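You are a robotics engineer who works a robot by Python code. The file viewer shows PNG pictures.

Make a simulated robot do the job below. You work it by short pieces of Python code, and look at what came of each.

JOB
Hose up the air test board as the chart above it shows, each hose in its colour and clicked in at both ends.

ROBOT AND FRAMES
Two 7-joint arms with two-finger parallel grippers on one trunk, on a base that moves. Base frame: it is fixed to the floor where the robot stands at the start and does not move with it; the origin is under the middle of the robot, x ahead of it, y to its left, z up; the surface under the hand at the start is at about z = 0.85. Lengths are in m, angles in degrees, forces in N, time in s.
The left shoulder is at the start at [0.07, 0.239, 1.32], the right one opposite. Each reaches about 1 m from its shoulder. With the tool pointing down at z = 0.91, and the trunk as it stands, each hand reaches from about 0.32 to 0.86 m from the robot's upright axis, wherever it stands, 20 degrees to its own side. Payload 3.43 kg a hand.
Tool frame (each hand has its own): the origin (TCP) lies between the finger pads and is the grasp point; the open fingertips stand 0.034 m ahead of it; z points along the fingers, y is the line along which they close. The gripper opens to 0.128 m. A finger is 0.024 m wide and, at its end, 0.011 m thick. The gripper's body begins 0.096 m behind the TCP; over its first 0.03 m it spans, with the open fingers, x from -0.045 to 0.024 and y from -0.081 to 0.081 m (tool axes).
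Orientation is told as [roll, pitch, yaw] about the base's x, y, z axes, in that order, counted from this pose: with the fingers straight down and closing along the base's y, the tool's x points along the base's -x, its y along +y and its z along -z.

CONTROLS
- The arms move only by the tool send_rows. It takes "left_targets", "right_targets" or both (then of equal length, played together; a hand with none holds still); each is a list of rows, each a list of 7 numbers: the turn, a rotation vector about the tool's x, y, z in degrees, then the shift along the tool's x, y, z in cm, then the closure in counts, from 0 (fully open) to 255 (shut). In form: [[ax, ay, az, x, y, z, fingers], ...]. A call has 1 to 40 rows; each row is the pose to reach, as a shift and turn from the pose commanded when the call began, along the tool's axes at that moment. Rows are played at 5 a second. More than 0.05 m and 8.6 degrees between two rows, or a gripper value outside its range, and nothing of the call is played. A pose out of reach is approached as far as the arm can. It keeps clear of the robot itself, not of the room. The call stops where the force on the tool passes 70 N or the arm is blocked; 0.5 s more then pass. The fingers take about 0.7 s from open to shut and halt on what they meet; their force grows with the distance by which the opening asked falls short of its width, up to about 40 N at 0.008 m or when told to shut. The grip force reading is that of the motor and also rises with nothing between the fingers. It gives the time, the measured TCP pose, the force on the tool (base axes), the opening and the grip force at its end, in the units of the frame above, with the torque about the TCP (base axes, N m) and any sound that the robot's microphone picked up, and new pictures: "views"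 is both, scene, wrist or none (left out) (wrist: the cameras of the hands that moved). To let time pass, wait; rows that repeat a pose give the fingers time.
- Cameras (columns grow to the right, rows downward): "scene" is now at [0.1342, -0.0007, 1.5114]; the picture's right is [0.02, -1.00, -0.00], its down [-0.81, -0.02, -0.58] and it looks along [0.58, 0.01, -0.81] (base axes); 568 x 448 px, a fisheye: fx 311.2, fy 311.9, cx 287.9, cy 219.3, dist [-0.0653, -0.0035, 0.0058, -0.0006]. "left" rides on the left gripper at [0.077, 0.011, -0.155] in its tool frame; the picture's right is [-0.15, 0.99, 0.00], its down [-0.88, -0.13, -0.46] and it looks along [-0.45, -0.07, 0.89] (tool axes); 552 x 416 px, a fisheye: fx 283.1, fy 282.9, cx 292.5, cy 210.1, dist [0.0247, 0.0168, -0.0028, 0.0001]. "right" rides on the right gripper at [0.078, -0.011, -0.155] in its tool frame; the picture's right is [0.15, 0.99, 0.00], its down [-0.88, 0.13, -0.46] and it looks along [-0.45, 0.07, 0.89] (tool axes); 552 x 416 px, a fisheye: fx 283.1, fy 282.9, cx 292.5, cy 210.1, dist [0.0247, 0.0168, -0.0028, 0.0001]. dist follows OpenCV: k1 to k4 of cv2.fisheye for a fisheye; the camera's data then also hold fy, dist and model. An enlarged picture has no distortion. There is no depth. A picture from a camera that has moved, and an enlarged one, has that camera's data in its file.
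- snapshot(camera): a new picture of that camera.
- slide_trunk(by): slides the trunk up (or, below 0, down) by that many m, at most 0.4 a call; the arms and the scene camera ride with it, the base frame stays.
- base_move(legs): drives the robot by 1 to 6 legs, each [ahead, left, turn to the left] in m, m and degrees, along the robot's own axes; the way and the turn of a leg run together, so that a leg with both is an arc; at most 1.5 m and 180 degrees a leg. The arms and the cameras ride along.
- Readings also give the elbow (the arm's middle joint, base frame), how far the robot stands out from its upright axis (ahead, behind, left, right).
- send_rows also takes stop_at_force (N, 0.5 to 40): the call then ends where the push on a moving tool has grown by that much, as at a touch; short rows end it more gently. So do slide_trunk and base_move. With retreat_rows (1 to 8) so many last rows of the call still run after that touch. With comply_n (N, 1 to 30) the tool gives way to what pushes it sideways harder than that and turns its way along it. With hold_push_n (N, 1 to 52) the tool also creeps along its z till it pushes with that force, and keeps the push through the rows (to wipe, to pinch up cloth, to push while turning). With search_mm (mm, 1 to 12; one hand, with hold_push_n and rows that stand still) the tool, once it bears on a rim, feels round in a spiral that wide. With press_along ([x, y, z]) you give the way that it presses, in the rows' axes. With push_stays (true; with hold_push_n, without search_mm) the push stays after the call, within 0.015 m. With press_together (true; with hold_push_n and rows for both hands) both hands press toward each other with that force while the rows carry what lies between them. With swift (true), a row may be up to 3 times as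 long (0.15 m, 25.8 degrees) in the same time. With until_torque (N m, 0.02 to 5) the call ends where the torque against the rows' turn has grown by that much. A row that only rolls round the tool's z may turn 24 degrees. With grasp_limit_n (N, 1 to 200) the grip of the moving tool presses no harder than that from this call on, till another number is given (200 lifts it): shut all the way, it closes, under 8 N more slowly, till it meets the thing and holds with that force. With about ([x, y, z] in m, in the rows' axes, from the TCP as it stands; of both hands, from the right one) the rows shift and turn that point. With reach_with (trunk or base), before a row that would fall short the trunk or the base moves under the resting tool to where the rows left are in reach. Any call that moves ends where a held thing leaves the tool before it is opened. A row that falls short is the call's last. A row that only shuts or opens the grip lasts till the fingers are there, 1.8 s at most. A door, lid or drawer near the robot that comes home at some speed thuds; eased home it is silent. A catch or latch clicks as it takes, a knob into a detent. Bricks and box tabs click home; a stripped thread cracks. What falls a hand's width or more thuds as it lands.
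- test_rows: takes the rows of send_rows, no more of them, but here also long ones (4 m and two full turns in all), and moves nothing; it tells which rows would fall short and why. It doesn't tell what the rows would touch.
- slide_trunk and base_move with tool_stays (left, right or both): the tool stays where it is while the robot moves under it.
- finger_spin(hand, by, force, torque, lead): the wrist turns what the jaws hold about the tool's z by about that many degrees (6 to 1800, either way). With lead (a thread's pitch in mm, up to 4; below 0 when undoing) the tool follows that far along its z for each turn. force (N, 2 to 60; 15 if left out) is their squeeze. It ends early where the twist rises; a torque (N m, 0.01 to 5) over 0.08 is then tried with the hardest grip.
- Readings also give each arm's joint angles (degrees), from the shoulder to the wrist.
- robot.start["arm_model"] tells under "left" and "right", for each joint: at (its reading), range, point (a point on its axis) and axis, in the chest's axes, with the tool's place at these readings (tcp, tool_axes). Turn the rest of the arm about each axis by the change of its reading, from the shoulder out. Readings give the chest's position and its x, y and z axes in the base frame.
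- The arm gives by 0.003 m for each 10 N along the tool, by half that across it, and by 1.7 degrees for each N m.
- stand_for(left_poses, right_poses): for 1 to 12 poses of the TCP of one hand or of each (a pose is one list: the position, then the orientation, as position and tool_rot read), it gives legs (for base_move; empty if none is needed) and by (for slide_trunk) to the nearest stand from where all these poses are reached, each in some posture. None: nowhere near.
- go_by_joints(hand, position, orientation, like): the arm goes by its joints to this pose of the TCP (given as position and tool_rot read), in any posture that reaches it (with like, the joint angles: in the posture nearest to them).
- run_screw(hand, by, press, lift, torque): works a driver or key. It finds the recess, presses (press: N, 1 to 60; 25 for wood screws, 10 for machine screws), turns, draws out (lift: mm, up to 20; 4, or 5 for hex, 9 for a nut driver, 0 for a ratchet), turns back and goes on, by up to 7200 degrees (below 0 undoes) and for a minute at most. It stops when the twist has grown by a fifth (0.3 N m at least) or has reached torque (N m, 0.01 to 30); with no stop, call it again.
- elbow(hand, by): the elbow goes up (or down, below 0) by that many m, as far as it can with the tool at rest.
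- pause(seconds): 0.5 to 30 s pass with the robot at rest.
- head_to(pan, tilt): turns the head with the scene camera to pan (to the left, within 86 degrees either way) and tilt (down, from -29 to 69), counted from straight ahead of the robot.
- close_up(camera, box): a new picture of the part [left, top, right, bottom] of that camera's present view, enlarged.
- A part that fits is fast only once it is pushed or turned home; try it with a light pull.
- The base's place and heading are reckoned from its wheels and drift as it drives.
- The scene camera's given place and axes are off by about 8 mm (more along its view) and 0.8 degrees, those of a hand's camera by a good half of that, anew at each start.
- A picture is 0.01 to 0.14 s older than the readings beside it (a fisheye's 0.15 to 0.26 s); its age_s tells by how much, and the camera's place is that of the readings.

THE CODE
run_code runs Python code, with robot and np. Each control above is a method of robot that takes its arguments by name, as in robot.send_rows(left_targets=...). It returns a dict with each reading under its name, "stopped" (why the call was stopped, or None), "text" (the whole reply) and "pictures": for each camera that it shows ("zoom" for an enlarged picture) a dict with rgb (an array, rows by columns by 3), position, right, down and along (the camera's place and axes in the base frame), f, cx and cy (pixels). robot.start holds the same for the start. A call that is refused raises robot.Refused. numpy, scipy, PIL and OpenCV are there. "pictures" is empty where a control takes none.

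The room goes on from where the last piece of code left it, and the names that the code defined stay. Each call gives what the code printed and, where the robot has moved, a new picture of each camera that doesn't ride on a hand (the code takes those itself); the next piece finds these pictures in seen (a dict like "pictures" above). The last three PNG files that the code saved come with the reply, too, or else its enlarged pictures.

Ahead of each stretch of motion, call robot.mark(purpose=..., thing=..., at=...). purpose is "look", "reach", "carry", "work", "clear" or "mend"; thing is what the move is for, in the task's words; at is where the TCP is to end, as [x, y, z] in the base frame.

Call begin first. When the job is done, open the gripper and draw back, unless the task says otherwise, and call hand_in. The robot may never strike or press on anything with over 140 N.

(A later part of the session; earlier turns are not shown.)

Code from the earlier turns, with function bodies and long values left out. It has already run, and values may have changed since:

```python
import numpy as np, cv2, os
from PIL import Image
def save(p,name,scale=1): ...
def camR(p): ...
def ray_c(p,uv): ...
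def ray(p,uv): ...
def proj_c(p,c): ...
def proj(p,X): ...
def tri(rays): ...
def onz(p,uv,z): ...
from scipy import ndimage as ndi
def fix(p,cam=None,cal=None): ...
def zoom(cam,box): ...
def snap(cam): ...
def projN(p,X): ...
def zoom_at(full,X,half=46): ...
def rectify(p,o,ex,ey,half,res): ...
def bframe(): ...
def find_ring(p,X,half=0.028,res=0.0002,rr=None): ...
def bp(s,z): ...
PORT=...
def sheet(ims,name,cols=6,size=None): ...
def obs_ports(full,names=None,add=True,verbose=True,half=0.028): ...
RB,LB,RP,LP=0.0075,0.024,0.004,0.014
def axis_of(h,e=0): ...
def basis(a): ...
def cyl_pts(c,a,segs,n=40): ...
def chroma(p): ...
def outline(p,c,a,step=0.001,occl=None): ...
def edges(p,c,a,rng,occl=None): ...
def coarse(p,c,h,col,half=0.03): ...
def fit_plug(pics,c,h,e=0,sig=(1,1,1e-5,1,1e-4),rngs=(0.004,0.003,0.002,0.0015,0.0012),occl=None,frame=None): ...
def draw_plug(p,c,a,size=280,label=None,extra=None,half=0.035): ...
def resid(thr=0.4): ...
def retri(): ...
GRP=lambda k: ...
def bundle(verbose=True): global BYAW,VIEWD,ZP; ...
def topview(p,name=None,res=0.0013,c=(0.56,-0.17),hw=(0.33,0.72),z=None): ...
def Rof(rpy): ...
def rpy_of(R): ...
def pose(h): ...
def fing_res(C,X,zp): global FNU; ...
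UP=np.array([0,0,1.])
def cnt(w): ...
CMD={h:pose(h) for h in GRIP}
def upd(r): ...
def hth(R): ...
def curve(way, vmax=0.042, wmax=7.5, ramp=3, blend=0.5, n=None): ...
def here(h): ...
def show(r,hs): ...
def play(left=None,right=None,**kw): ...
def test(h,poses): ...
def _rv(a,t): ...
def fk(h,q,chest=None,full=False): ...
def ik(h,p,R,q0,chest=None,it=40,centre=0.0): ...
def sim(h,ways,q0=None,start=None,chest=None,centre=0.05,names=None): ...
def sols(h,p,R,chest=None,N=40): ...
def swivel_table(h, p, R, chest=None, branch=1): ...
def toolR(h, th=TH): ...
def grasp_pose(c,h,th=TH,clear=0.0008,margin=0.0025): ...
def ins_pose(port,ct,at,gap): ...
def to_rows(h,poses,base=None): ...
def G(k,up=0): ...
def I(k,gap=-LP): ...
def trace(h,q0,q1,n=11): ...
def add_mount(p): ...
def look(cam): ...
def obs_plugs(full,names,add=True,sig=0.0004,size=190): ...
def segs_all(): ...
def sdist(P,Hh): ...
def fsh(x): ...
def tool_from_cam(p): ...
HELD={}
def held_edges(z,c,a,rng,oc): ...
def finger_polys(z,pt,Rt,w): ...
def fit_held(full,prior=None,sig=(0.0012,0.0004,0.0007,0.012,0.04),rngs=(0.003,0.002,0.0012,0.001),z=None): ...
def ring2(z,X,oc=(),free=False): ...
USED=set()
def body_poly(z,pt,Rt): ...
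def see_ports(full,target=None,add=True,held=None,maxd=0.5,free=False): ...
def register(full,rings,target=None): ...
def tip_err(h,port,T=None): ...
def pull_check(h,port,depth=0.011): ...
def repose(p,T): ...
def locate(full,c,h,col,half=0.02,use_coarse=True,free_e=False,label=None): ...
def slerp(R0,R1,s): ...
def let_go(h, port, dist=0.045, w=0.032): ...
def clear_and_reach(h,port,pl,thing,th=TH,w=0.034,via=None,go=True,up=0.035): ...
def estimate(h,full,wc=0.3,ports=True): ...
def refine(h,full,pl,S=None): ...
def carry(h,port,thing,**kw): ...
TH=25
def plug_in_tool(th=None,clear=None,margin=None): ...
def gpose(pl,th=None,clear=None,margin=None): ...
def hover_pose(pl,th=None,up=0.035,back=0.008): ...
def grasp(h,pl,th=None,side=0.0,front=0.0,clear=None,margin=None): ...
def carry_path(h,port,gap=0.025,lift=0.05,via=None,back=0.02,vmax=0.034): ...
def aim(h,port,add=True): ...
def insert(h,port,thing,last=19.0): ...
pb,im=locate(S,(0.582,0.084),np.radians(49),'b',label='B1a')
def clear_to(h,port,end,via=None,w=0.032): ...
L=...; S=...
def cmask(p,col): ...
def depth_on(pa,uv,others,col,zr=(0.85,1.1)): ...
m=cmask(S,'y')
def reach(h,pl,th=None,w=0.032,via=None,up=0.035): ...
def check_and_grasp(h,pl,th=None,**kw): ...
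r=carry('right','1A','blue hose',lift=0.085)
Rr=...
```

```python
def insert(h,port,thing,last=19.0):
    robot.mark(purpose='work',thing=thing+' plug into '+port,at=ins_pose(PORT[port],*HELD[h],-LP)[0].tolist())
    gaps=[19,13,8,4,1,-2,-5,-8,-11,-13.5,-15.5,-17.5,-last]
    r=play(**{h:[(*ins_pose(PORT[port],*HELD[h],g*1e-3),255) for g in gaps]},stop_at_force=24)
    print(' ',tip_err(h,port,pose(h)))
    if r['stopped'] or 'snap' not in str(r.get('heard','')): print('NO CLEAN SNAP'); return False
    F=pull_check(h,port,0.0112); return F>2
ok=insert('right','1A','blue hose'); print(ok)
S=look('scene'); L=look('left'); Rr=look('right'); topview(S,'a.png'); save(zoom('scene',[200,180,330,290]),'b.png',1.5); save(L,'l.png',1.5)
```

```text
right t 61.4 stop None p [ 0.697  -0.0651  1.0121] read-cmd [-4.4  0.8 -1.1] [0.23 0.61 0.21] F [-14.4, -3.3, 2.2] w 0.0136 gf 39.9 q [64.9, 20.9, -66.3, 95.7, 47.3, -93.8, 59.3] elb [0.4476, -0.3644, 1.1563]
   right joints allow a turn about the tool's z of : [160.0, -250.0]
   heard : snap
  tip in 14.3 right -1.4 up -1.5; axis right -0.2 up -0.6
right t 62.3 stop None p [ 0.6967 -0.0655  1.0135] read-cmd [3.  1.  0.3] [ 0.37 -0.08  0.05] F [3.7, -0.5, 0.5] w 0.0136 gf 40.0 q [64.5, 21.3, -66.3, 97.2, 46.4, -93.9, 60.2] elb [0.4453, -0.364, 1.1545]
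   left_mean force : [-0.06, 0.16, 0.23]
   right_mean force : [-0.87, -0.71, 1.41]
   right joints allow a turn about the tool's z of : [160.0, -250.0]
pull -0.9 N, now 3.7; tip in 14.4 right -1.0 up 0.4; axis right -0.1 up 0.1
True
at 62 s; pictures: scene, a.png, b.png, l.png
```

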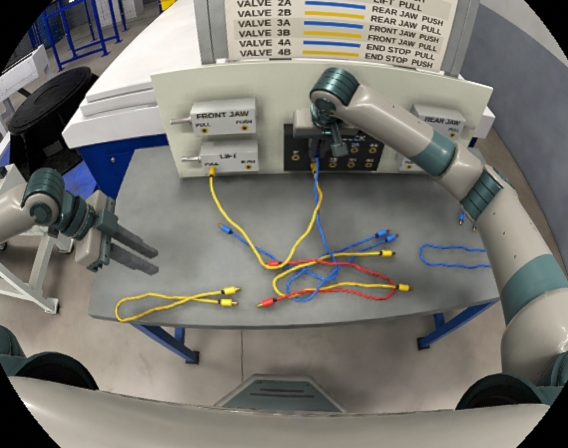

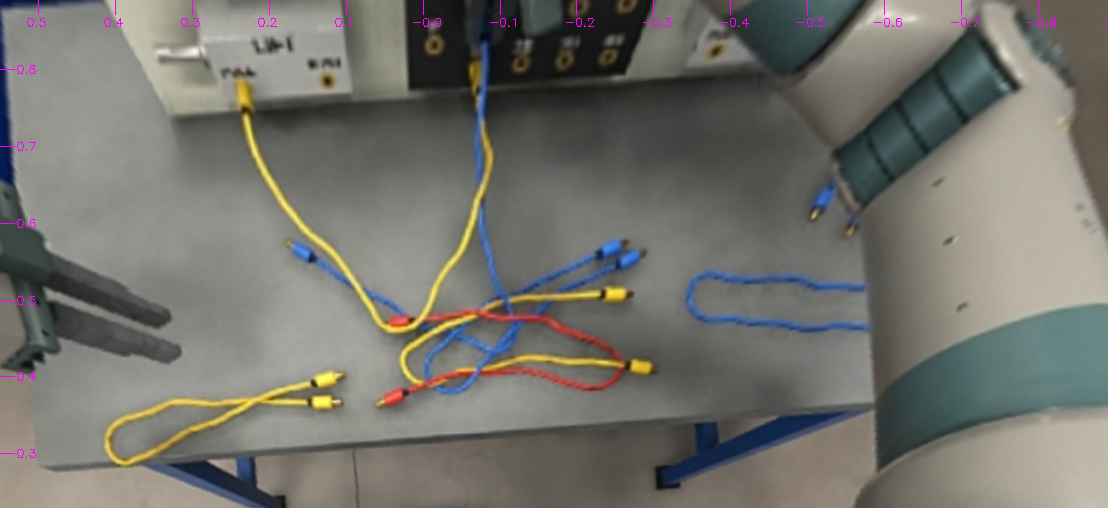

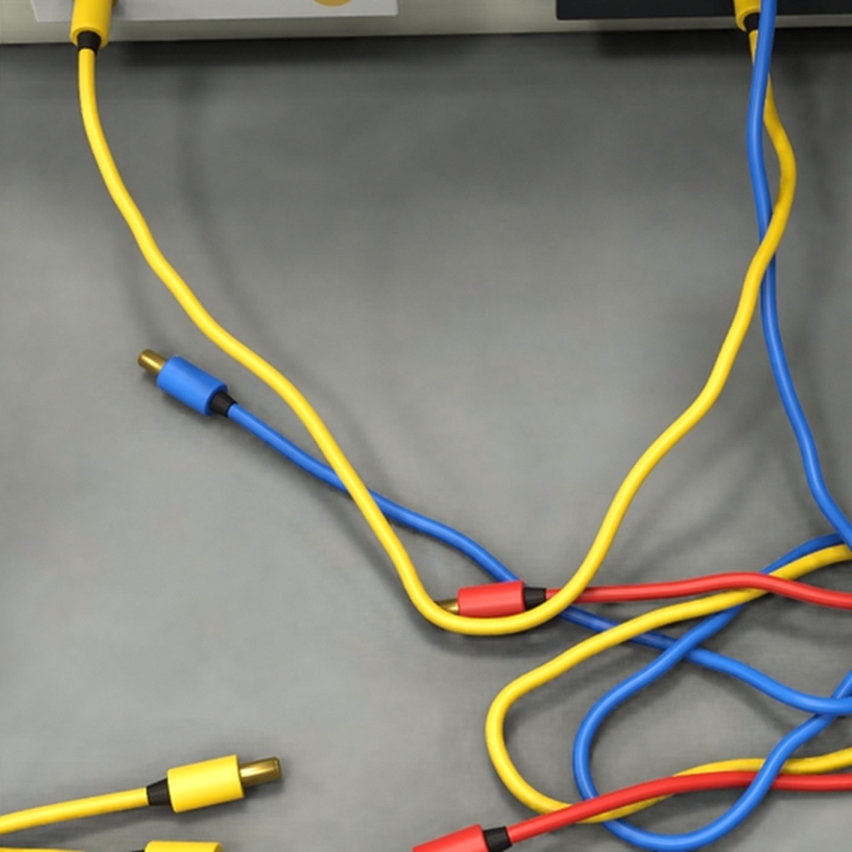

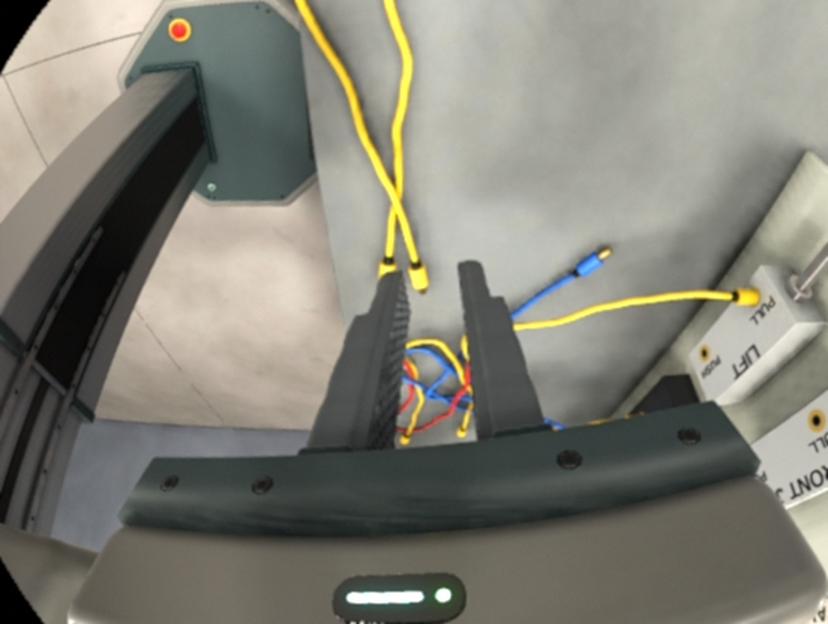

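```python
pl,im=locate(S,(0.565,0.155),np.radians(55),'b',label='B1b')
def rel(pl,X):
    a=axis_of(pl['h']); u=basis(a)[0]; d=np.asarray(X)-pl['c']; return np.round(np.array([d@a,d@u,d[2]])*1e3)
m=cmask(S,'y')
for v in range(196,264,6):
    u=205+np.argmax(m[v,205:268]); X,s=depth_on(S,(u,v),[L],'y',(0.85,0.95)); X2,s2=depth_on(S,(u,v),[Rr],'y',(0.85,0.95)); print(rel(pl,X),s,rel(pl,X2),s2)
Image.fromarray(im).save('a.png')
```

```text
scene B1b [0.5583 0.1534 0.8581] h 58.6 e -0.0 98 97
[ 56. -31.  64.] 151 [ 61. -35.  57.] 0
[ 40. -23.  60.] 146 [ 46. -28.  50.] 0
[ 24. -15.  55.] 147 [ 31. -21.  44.] 0
[ 7. -9. 51.] 143 [ 13. -14.  41.] 0
[-11.  -5.  45.] 145 [ -1. -14.  27.] 59
[-34.  -3.  41.] 145 [-33.  -4.  38.] 139
[-56.  -2.  35.] 141 [-55.  -2.  34.] 145
[-72.   4.  30.] 138 [-64.  -3.  14.] 0
[-87.   9.  25.] 131 [-73.  -5.  -8.] 0
[-100.   15.   18.] 6 [-89.   5.  -8.] 0
[-140.   48.   81.] 51 [-107.   13.   -8.] 0
[-147.   48.   61.] 143 [-122.   22.   -8.] 0
at 62 s; pictures: a.png
```

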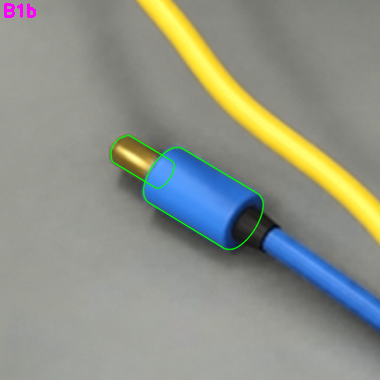

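```python
def side_way(pl,side,w=0.028,th=None,up=0.02,high=0.085):
    ph,Rh=hover_pose(pl,th,up,back=0.003); u=basis(axis_of(pl['h']))[0]; g=cnt(w)
    return [(ph+u*side+UP*(high-up),Rh,g),(ph+u*side+UP*0.003,Rh,g),(ph,Rh,g)]
def clear_reach(h,port,pl,thing,way,th=None,blend=0.5):
    first,w1=let_go(h,port); path=curve([first[-1],w1]+way,vmax=0.038,wmax=7.5,ramp=2.5,blend=blend); t=test(h,first+path); print(len(path),t)
    if 'every row' not in t: return None
    robot.mark(purpose='clear',thing='plug in '+port,at=w1[0].tolist()); play(**{h:first[:1]}); USED.add(port)
    robot.mark(purpose='reach',thing=thing,at=gpose(pl,th)[0].tolist()); return play(**{h:path})
r=clear_reach('right','1A',pl,'blue hose, second plug',side_way(pl,-0.055),blend=0.3)
Rr=look('right'); L=look('left'); save(Rr,'r.png',1.5); save(zoom_at(L,pl['c'],70),'l.png',1.3)
```

```text
14 every row is in reach
right t 62.9 stop None p [ 0.695  -0.0661  1.0119] read-cmd [ 1.3  0.4 -1.3] [0.35 0.32 0.05] F [-0.9, -0.2, 0.4] w 0.0326 gf 0.1 q [64.5, 21.2, -66.3, 97.0, 46.7, -94.0, 60.0] elb [0.4453, -0.3691, 1.1533]
   left_mean force : [0.4, -0.57, -0.32]
   right_mean force : [1.39, -0.03, 0.78]
   right joints allow a turn about the tool's z of : [160.0, -250.0]
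right t 66.4 stop None p [0.5503 0.1404 0.9067] read-cmd [ 1.5  2.6 -0.1] [ 0.18  0.1  -0.27] F [2.7, -0.4, 1.2] w 0.0285 gf 0.0 q [56.9, 9.5, -79.3, 99.1, 47.3, -75.8, 26.2] elb [0.4324, -0.2797, 1.0861]
   right joints allow a turn about the tool's z of : [170.0, -260.0]
at 66 s; pictures: scene, r.png, l.png
```

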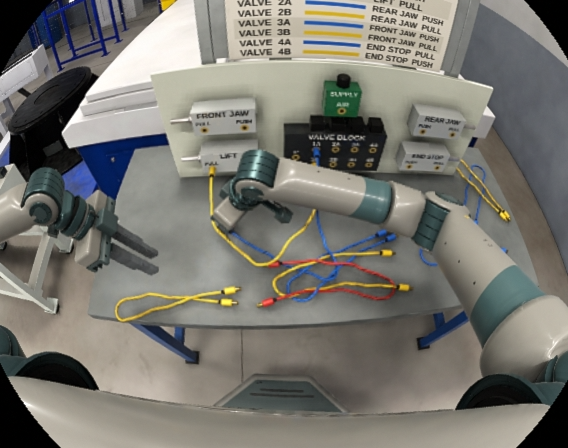

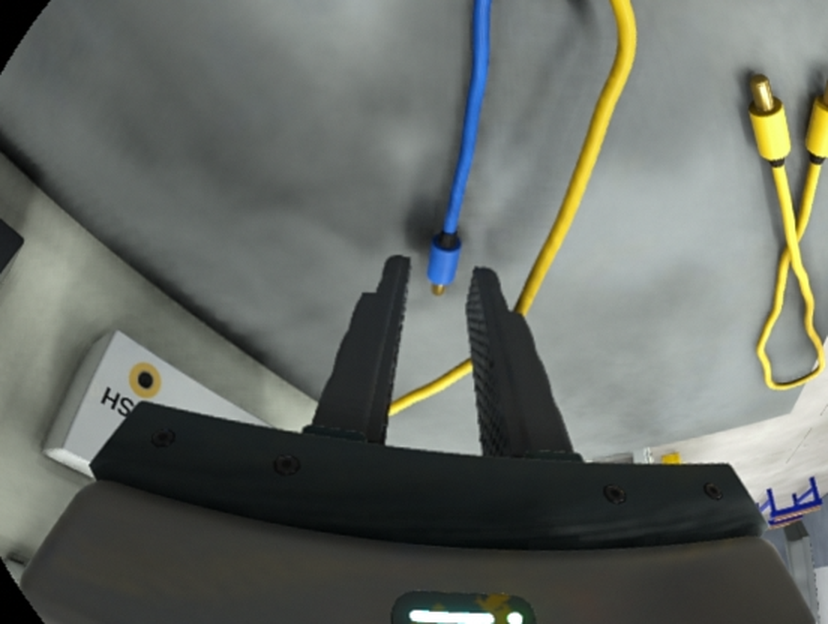

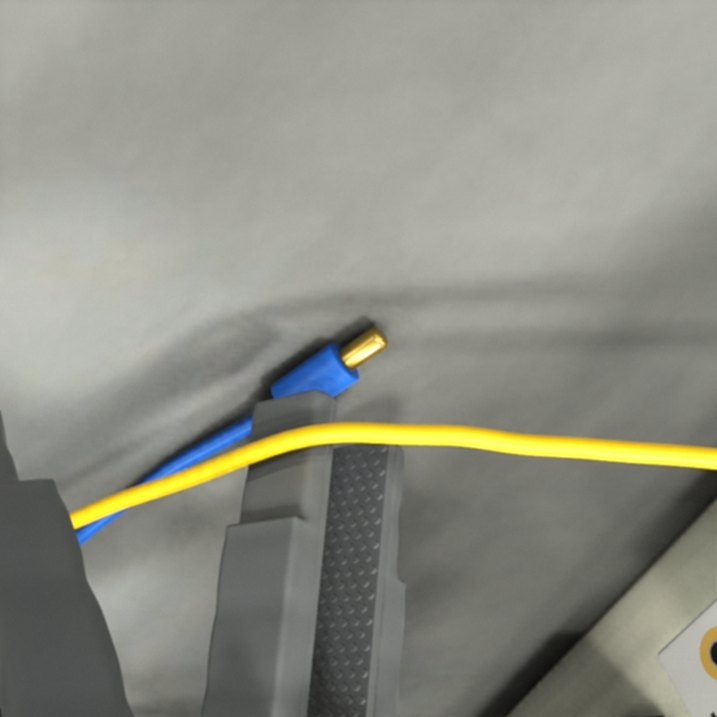

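```python
def good_hold(h,r): return (not r['stopped']) and 0.0125<r[h+'_width']<0.0145
r=check_and_grasp('right',pl); os.replace('a.png','b.png')
if good_hold('right',r):
    r=carry('right','LIFT PUSH','blue hose',lift=0.04,back=0.015)
    if r and not r['stopped']: Rr,o=aim('right','LIFT PUSH')
```

```text
cam-cmd [1.  0.9 1.1] read-cmd [ 1.5  2.6 -0.1]
right  [0.5571 0.1534 0.8581] h 58.9 e 0.0 79 77
  hand vs scene: along -0.6 left 1.1 dh 0.3
right t 67.8 stop None p [0.5498 0.1415 0.8867] read-cmd [ 0.5  0.9 -0.1] [0.37 0.41 0.04] F [0.8, 0.0, 0.8] w 0.013 gf 40.1 q [55.4, 9.4, -80.1, 97.2, 46.3, -73.8, 25.0] elb [0.4241, -0.2783, 1.077]
   left_mean force : [-0.24, -0.11, -0.15]
   right_mean force : [1.92, 0.12, 0.78]
   right joints allow a turn about the tool's z of : [160.0, -260.0]
held: along/left/up [-0.1 -0.  -0. ] tip [-0.1 -0.  -0.1] dh 0.1 de -0.1 edges [(26, 26), (32, 28), (33, 26)]
12 every row is in reach
right t 70.7 stop None p [0.6406 0.1017 0.9598] read-cmd [ 1.6 -0.3 -1.2] [ 0.16  0.32 -0.05] F [-1.2, -0.9, 0.2] w 0.013 gf 39.8 q [58.7, 2.2, -70.7, 90.3, 33.4, -97.1, 69.1] elb [0.4433, -0.2251, 1.1039]
   right joints allow a turn about the tool's z of : [130.0, -280.0]
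held: along/left/up [ 0.3 -0.2 -0.1] tip [ 0.3 -0.2  0.5] dh -0.1 de 1.3 edges [(27, 27), (29, 16), (33, 31)]
   P right 0.6 up 0.0 n 144 
   LIFT PUSH right 0.6 up 0.1 n 79 
   2B right 0.7 up 0.1 n 130 
   3B right 0.6 up 0.1 n 134 
  view shift [0.7 0.1 0.1] [-0.01  0.04 -0.04] res {'P': 0.04, 'LIFT PUSH': 0.02, '2B': 0.06, '3B': 0.04}
  true-cmd [-0.2 -0.9  0.4] [ 0.05  0.25 -0.03]
  tip in -25.1 right 1.1 up 0.7; axis right 0.1 up 1.0
at 72 s; pictures: scene, b.png, a.png
```

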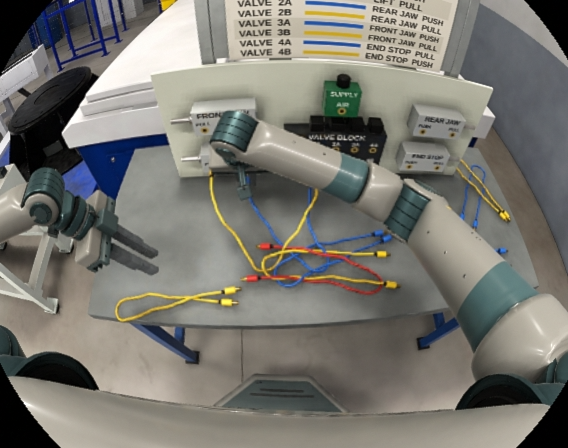

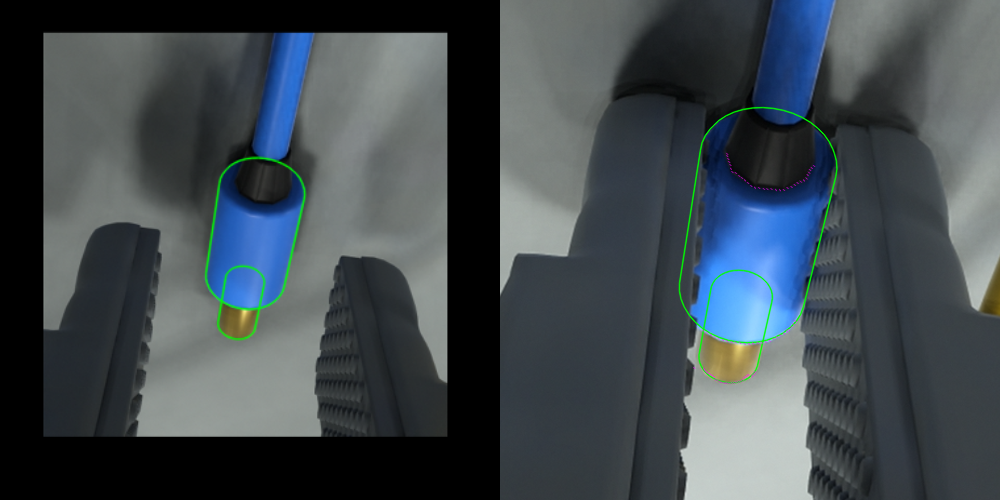

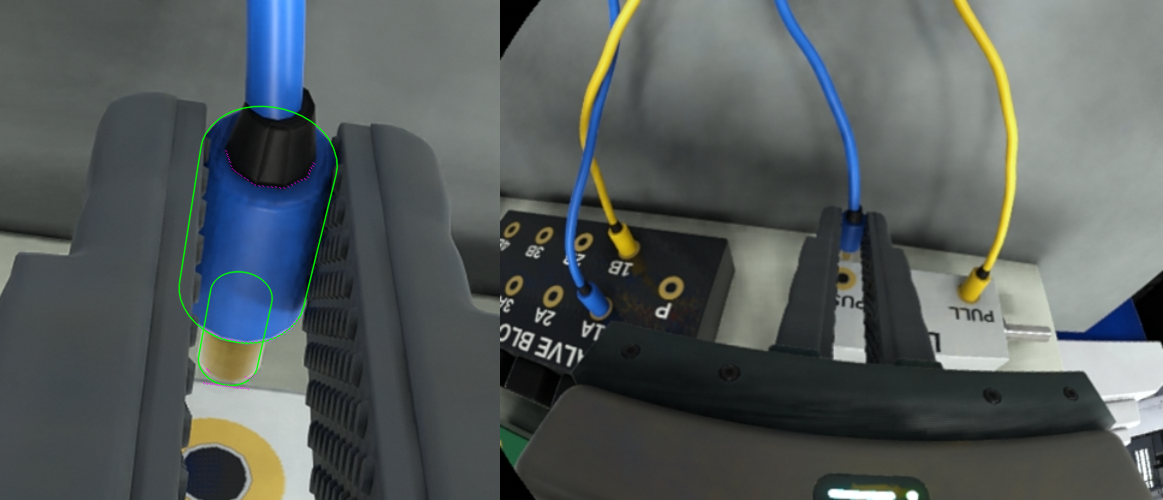

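```python
ok=insert('right','LIFT PUSH','blue hose'); print(ok)
S=look('scene'); L=look('left'); topview(S,'a.png'); save(zoom('scene',[230,200,420,320]),'b.png',1.9)
```

```text
right t 74.6 stop None p [0.6785 0.1055 0.9615] read-cmd [-4.7 -0.1  0.1] [-0.22  0.5  -0.23] F [-13.5, -4.1, 0.7] w 0.0131 gf 40.1 q [60.9, -0.2, -69.0, 80.3, 35.4, -93.3, 63.6] elb [0.453, -0.2087, 1.1201]
   right joints allow a turn about the tool's z of : [130.0, -260.0]
   heard : snap
  tip in 14.0 right -0.0 up -0.3; axis right 0.2 up -0.5
right t 75.5 stop None p [0.678  0.1055 0.961 ] read-cmd [ 2.6  0.5 -0.4] [-0.07 -0.29 -0.19] F [1.8, -1.6, 0.1] w 0.0131 gf 40.5 q [60.6, 0.2, -69.2, 81.7, 34.5, -93.5, 64.4] elb [0.4484, -0.212, 1.1171]
   left_mean force : [-0.16, -0.14, 0.09]
   right_mean force : [0.33, -1.74, 0.07]
   right joints allow a turn about the tool's z of : [130.0, -260.0]
pull 0.2 N, now 1.7; tip in 13.9 right -0.2 up -0.2; axis right 0.2 up 0.3
False
at 76 s; pictures: scene, a.png, b.png
```

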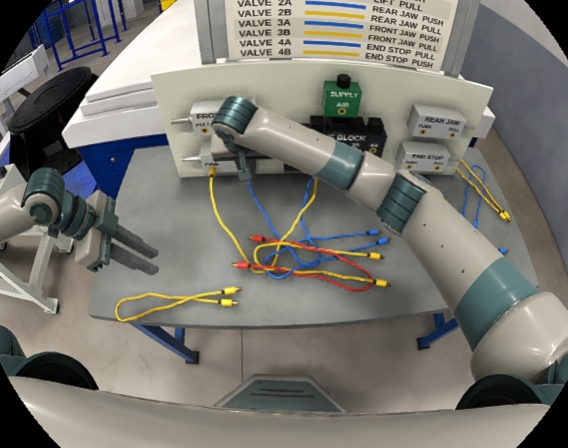

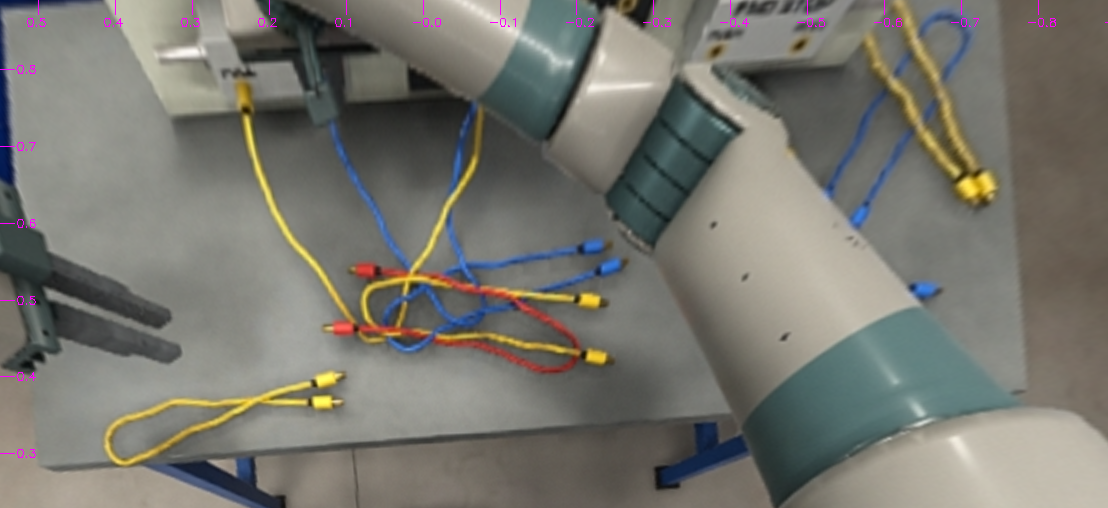

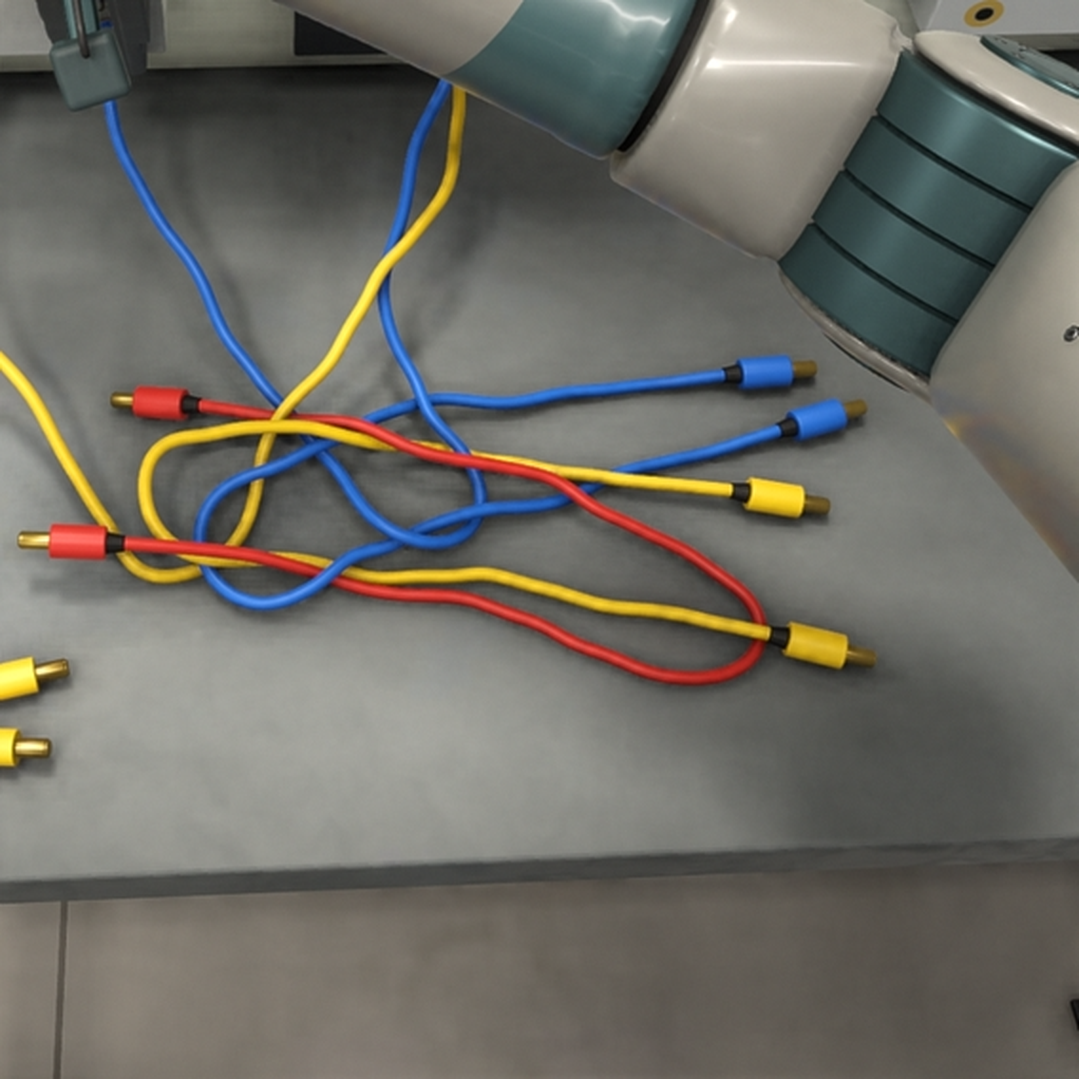

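```python
F=pull_check('right','LIFT PUSH',0.0092)
if F>3:
    Re=toolR(np.radians(-5),TH)
    r=clear_to('right','LIFT PUSH',(np.array([0.50,-0.47,1.09]),Re,cnt(0.032)),via=[(np.array([0.58,0.02,1.08]),CMD['right'][1],cnt(0.032))])
    S=look('scene'); Rr=look('right'); topview(S,'a.png'); save(Rr,'r.png',1.5)
    py,im3=locate(S,(0.393,0.125),np.radians(-75),'y',label='Y2a',use_coarse=False); py2,im4=locate(S,(0.364,0.129),np.radians(-90),'y',label='Y2b',use_coarse=False)
    print([rel(py,py2['c']+py2['a']*s) for s in(-.012,0,.012)])
```

```text
right t 76.4 stop None p [0.6775 0.1051 0.9615] read-cmd [4.1 0.3 0.1] [ 0.05 -0.68 -0.25] F [6.9, -1.5, -0.4] w 0.0131 gf 40.0 q [60.4, 0.3, -69.3, 82.3, 34.1, -93.6, 64.7] elb [0.4484, -0.2124, 1.1162]
   left_mean force : [-0.17, 0.25, -0.04]
   right_mean force : [6.3, -1.18, -0.66]
   right joints allow a turn about the tool's z of : [130.0, -260.0]
pull 6.2 N, now 6.8; tip in 13.6 right 0.2 up 0.5; axis right 0.2 up 0.7
18 every row is in reach
right t 82.5 stop None p [ 0.5012 -0.4697  1.0881] read-cmd [ 1.2  0.3 -1.9] [ 0.27 -0.02  0.33] F [-0.4, 0.3, 0.2] w 0.0323 gf 0.1 q [68.5, 86.2, -70.2, 128.9, 69.1, -72.6, 50.1] elb [0.1291, -0.6635, 1.3061]
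   right joints allow a turn about the tool's z of : [120.0, -220.0]
scene Y2a [0.3937 0.1245 0.8581] h -74.8 e -0.0 113 110
scene Y2b [0.3648 0.1282 0.8581] h -89.6 e 0.0 112 95
[array([-23., -24.,  -0.]), array([-11., -27.,  -0.]), array([  0., -30.,  -0.])]
at 82 s; pictures: scene, a.png, r.png
```

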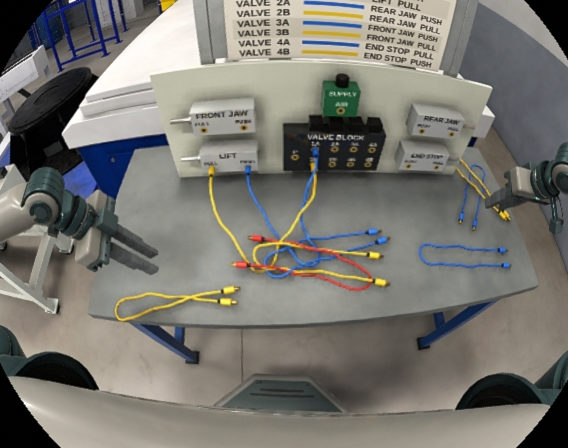

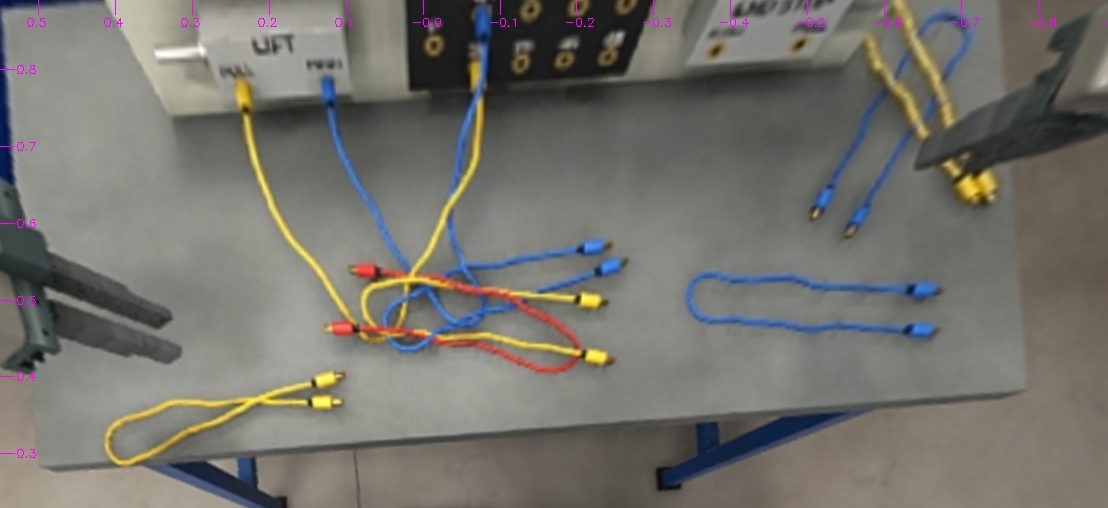

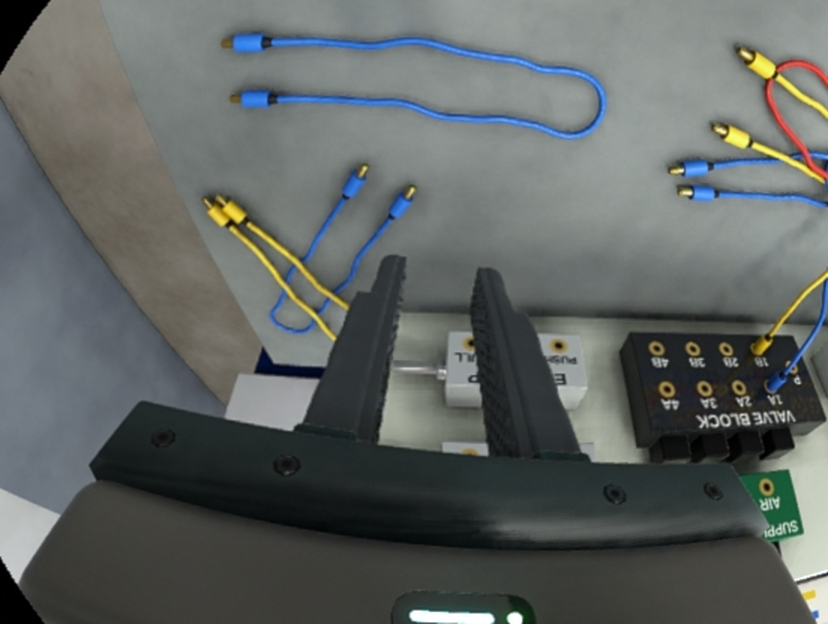

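```python
def insert(h,port,thing,last=19.0):
    robot.mark(purpose='work',thing=thing+' plug into '+port,at=ins_pose(PORT[port],*HELD[h],-LP)[0].tolist())
    gaps=[19,13,8,4,1,-2,-5,-8,-11,-13.5,-15.5,-17.5,-last]
    r=play(**{h:[(*ins_pose(PORT[port],*HELD[h],g*1e-3),255) for g in gaps]},stop_at_force=24)
    print(' ',tip_err(h,port,pose(h)))
    if r['stopped'] or 'snap' not in str(r.get('heard','')): print('NO CLEAN SNAP'); return False
    F=pull_check(h,port,0.0102); return F>2.5
o,ims=see_ports(Rr,maxd=0.6); Q=bundle(); resid(0.35)
robot.mark(purpose='reach',thing='second yellow hose, first plug',at=gpose(py)[0].tolist())
r=reach('left',py,w=0.022)
r=check_and_grasp('left',py,side=0.0018)
```

```text
END STOP PUSH right -0.2 up 2.3 n 117 
   END STOP PULL right -0.4 up 2.1 n 62 
   2A right 0.8 up 2.2 n 128 
   2B right 0.6 up 2.4 n 121 
   3A right 0.5 up 2.3 n 133 
   3B right 0.6 up 2.4 n 129 
   4A right 0.4 up 2.1 n 137 
   4B right 0.2 up 2.5 n 138 
scene [ 7.9374 -0.3344  5.8251] [-0.1567  0.2642 -1.105 ] sd [0.9 1.1 1.1] [0.1  0.09 0.08]
left [ 2.5681 -3.03   -3.9746] [ 0.0167  0.1653 -0.0471] sd [0.3 0.4 0.7] [0.07 0.06 0.06]
right [-0.661  -2.7579  2.6447] [-0.2461 -0.0783 -0.0644] sd [0.3 0.4 0.7] [0.07 0.06 0.06]
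yaw 4.42 zp 0.8584 (sd 0.6) port rms 0.07 plug rms 0.71 port sd [0.4 0.3 0.6]
7 every row is in reach
left t 85.4 stop None p [0.3877 0.1465 0.9197] read-cmd [ 0.1 -0.4 -2.1] [-0.14  0.15 -0.19] F [0.0, 1.0, -0.4] w 0.0223 gf 0.2 q [45.1, 54.6, -74.4, 138.7, 54.9, -68.7, 4.8] elb [0.2723, 0.5736, 1.1282]
   left joints allow a turn about the tool's z of : [220.0, -200.0]
  cam-cmd [ 0.8 -1.4 -0.6] read-cmd [ 0.1 -0.4 -2.1]
left  [0.3949 0.1223 0.8581] h -74.5 e 0.0 79 78
  hand vs scene: along 2.4 left 0.6 dh 0.3
left t 87.2 stop None p [0.3919 0.1387 0.886 ] read-cmd [-0.5  0.3 -0.8] [-0.07 -0.49 -0.23] F [0.2, 0.0, 1.1] w 0.0134 gf 39.9 q [42.0, 52.8, -75.9, 134.9, 50.6, -66.2, 3.3] elb [0.2641, 0.5602, 1.113]
   left_mean force : [0.0, -0.2, 0.55]
   right_mean force : [0.16, 0.08, 0.2]
   left joints allow a turn about the tool's z of : [220.0, -210.0]
held: along/left/up [-0.  -0.1  0.2] tip [-0.  -0.2  0.9] dh -0.3 de 1.5 edges [(26, 26), (28, 28), (33, 29)]
at 87 s; pictures: scene, a.png
```

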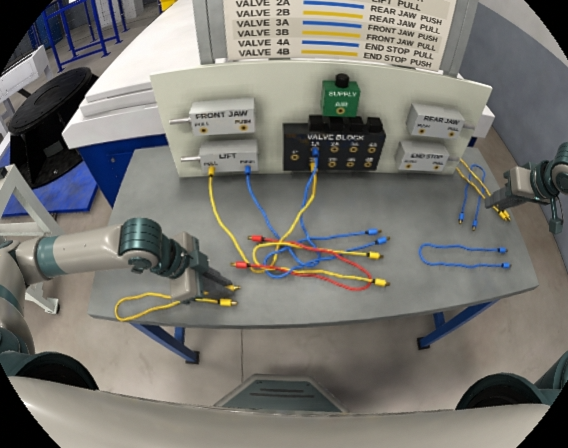

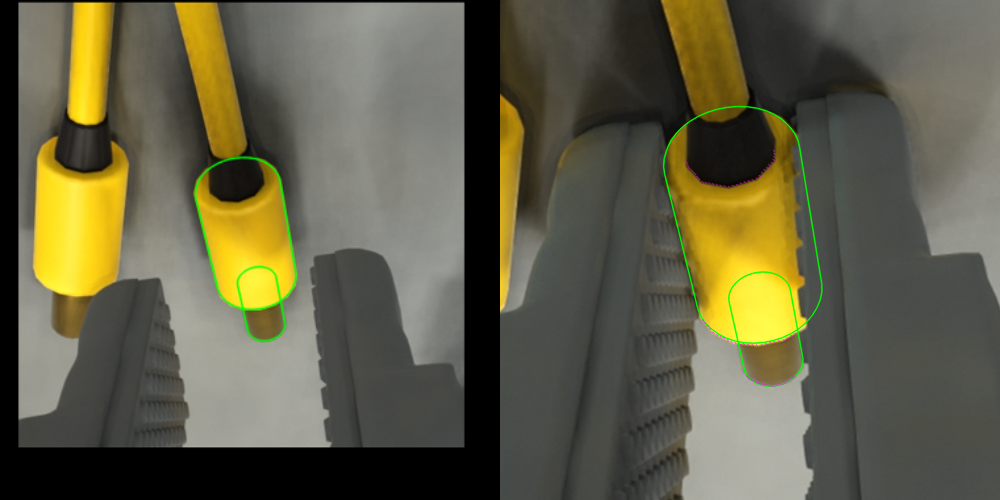

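```python
pe,Re=ins_pose(PORT['FRONT JAW PULL'],*HELD['left'],0.025)
r=carry('left','FRONT JAW PULL','yellow hose',lift=0.05,via=[(np.array([0.50,0.28,1.05]),slerp(CMD['left'][1],Re,.55),255)])
if r and not r['stopped']: L,o=aim('left','FRONT JAW PULL')
```

```text
16 every row is in reach
left t 90.9 stop None p [0.632  0.2004 1.0917] read-cmd [-0.3  2.6  0.3] [-0.26 -0.22 -0.22] F [0.0, 0.0, -0.1] w 0.0134 gf 40.2 q [68.1, 39.1, -62.0, 116.6, 56.8, -102.0, 69.7] elb [0.4009, 0.4852, 1.206]
   left joints allow a turn about the tool's z of : [260.0, -110.0]
held: along/left/up [-0.1  0.1  0.1] tip [-0.1  0.1 -0.1] dh -0.0 de -0.4 edges [(26, 26), (27, 27), (33, 32)]
   FRONT JAW PUSH right 0.9 up -1.7 n 123 
   FRONT JAW PULL right 0.5 up -1.8 n 66 
  view shift [ 0.5  1.  -0.1] [-0.09  0.05 -0.  ] res {'FRONT JAW PUSH': 0.0, 'FRONT JAW PULL': 0.03}
  true-cmd [-1.   1.2  0.1] [-0.27 -0.36 -0.1 ]
  tip in -25.8 right -1.1 up 0.3; axis right 0.1 up -0.1
at 91 s; pictures: scene, a.png
```

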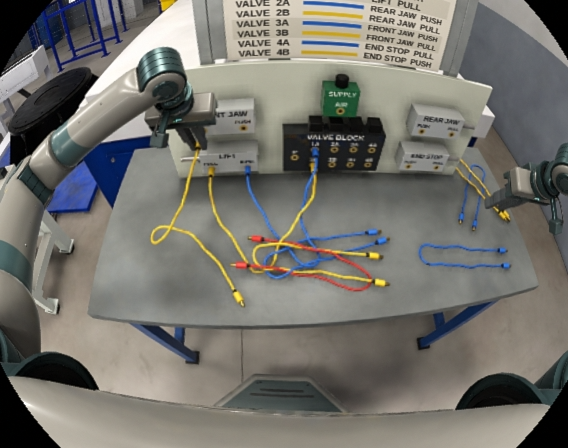

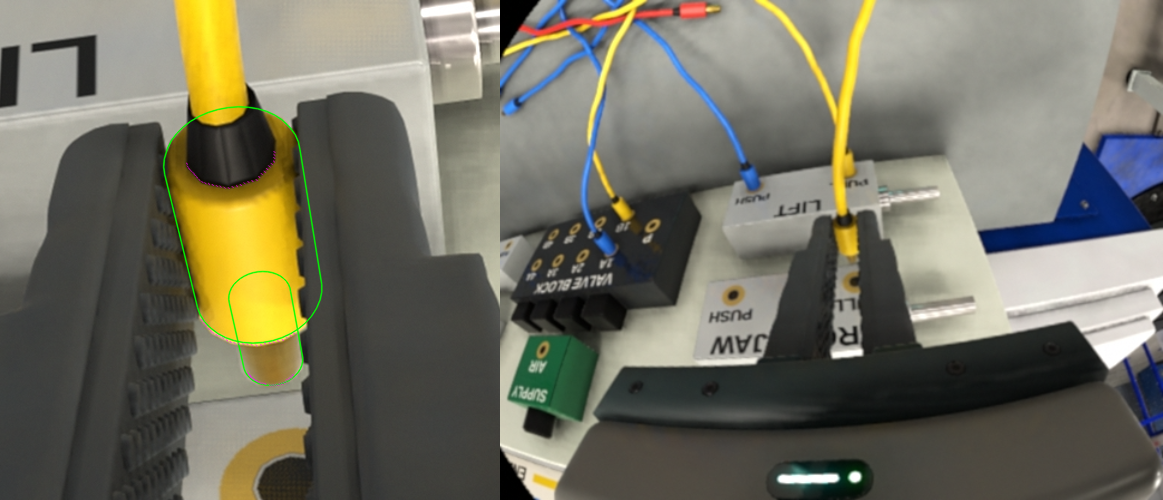

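```python
ok=insert('left','FRONT JAW PULL','yellow hose'); print(ok)
S=look('scene'); topview(S,'a.png'); save(zoom('scene',[130,170,280,320]),'b.png',1.7)
```

```text
left t 94.6 stop None p [0.6716 0.2011 1.091 ] read-cmd [-4.4 -0.  -0.2] [0.22 0.74 0.08] F [-13.1, 0.5, -0.8] w 0.0134 gf 40.0 q [69.5, 36.5, -62.3, 107.7, 56.1, -100.0, 64.4] elb [0.412, 0.4746, 1.2037]
   left joints allow a turn about the tool's z of : [250.0, -120.0]
   heard : snap
  tip in 14.3 right -0.5 up -0.7; axis right -0.1 up -0.7
left t 95.6 stop None p [0.67   0.2008 1.0903] read-cmd [ 2.8  0.4 -0.9] [ 0.21 -0.27  0.34] F [7.8, 0.6, -1.5] w 0.0134 gf 40.1 q [69.2, 37.0, -62.2, 109.5, 55.1, -100.1, 65.5] elb [0.4113, 0.4741, 1.2033]
   left_mean force : [5.3, 1.17, -0.44]
   right_mean force : [-0.31, -0.31, 0.25]
   left joints allow a turn about the tool's z of : [250.0, -120.0]
pull 5.4 N, now 7.8; tip in 13.1 right -0.5 up -0.7; axis right -0.3 up 0.3
True
at 96 s; pictures: scene, a.png, b.png
```

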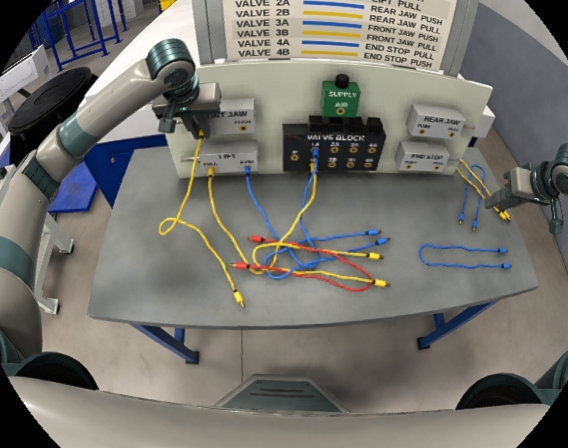

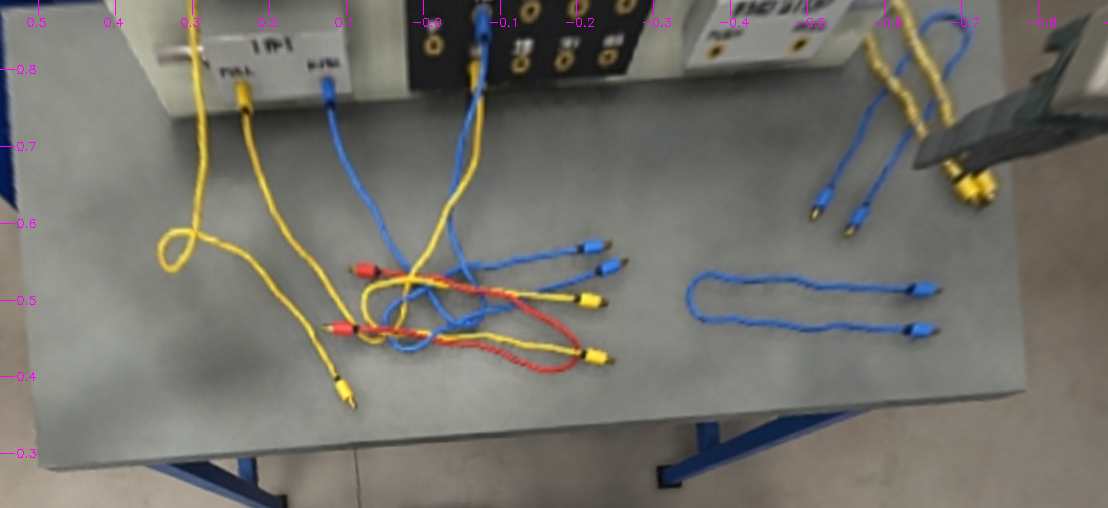

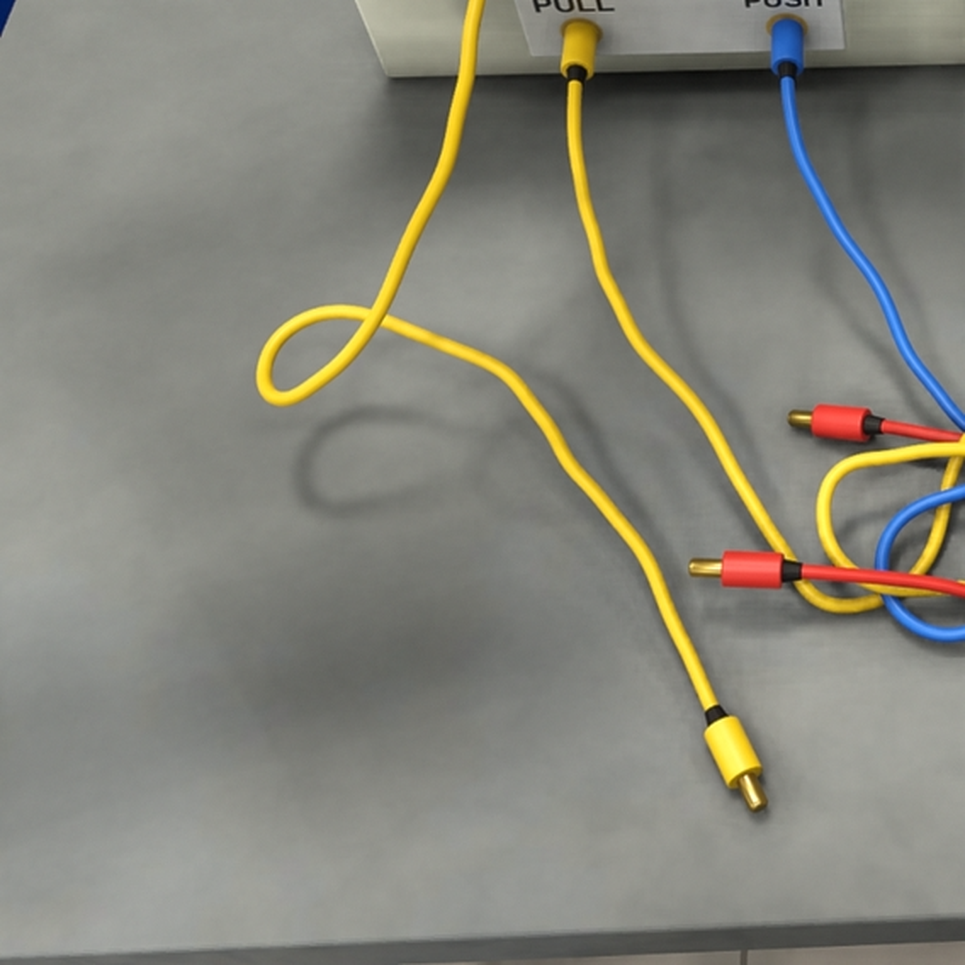

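```python
pl,im=locate(S,(0.38,0.102),np.radians(-150),'y',label='Y2b',free_e=True)
def plain_way(h,pl,w=0.032,th=None,up=0.035,via=None):
    ph,Rh=hover_pose(pl,th,up); g=cnt(w); return (via or [])+[(ph+UP*0.035,slerp(CMD[h][1],Rh,0.94),g),(ph,Rh,g)]
pl['e']=0.0 if abs(pl['e'])<0.06 else pl['e']
ph,Rh=hover_pose(pl); g=cnt(0.032)
way=plain_way('left',pl,via=[(np.array([0.50,0.12,1.10]),slerp(CMD['left'][1],Rh,.3),g),(np.array([0.41,0.10,1.02]),slerp(CMD['left'][1],Rh,.7),g)])
r=clear_reach('left','FRONT JAW PULL',pl,'yellow hose, second plug',way)
L=look('left'); save(L,'l.png',1.5)
```

```text
scene Y2b [0.3799 0.1003 0.8581] h -148.6 e 1.4 108 105
24 every row is in reach
left t 97.0 stop None p [0.6698 0.2004 1.0904] read-cmd [ 2.6 -0.  -0.8] [ 0.21 -0.37  0.14] F [-0.5, 0.0, 0.3] w 0.0316 gf 0.0 q [69.1, 36.9, -62.3, 109.2, 55.0, -100.0, 65.3] elb [0.4112, 0.475, 1.2044]
   left_mean force : [0.23, 0.5, -0.48]
   right_mean force : [-0.12, 0.16, -0.28]
   left joints allow a turn about the tool's z of : [250.0, -120.0]
left t 102.5 stop None p [0.3998 0.1117 0.9225] read-cmd [ 0.  -0.7  0.7] [0.28 0.41 0.02] F [0.7, -0.2, 0.1] w 0.0316 gf 0.0 q [57.7, 39.0, -78.3, 118.0, 87.9, -86.0, -73.1] elb [0.3694, 0.4844, 1.1358]
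   left joints allow a turn about the tool's z of : [90.0, -240.0]
at 102 s; pictures: scene, l.png
```

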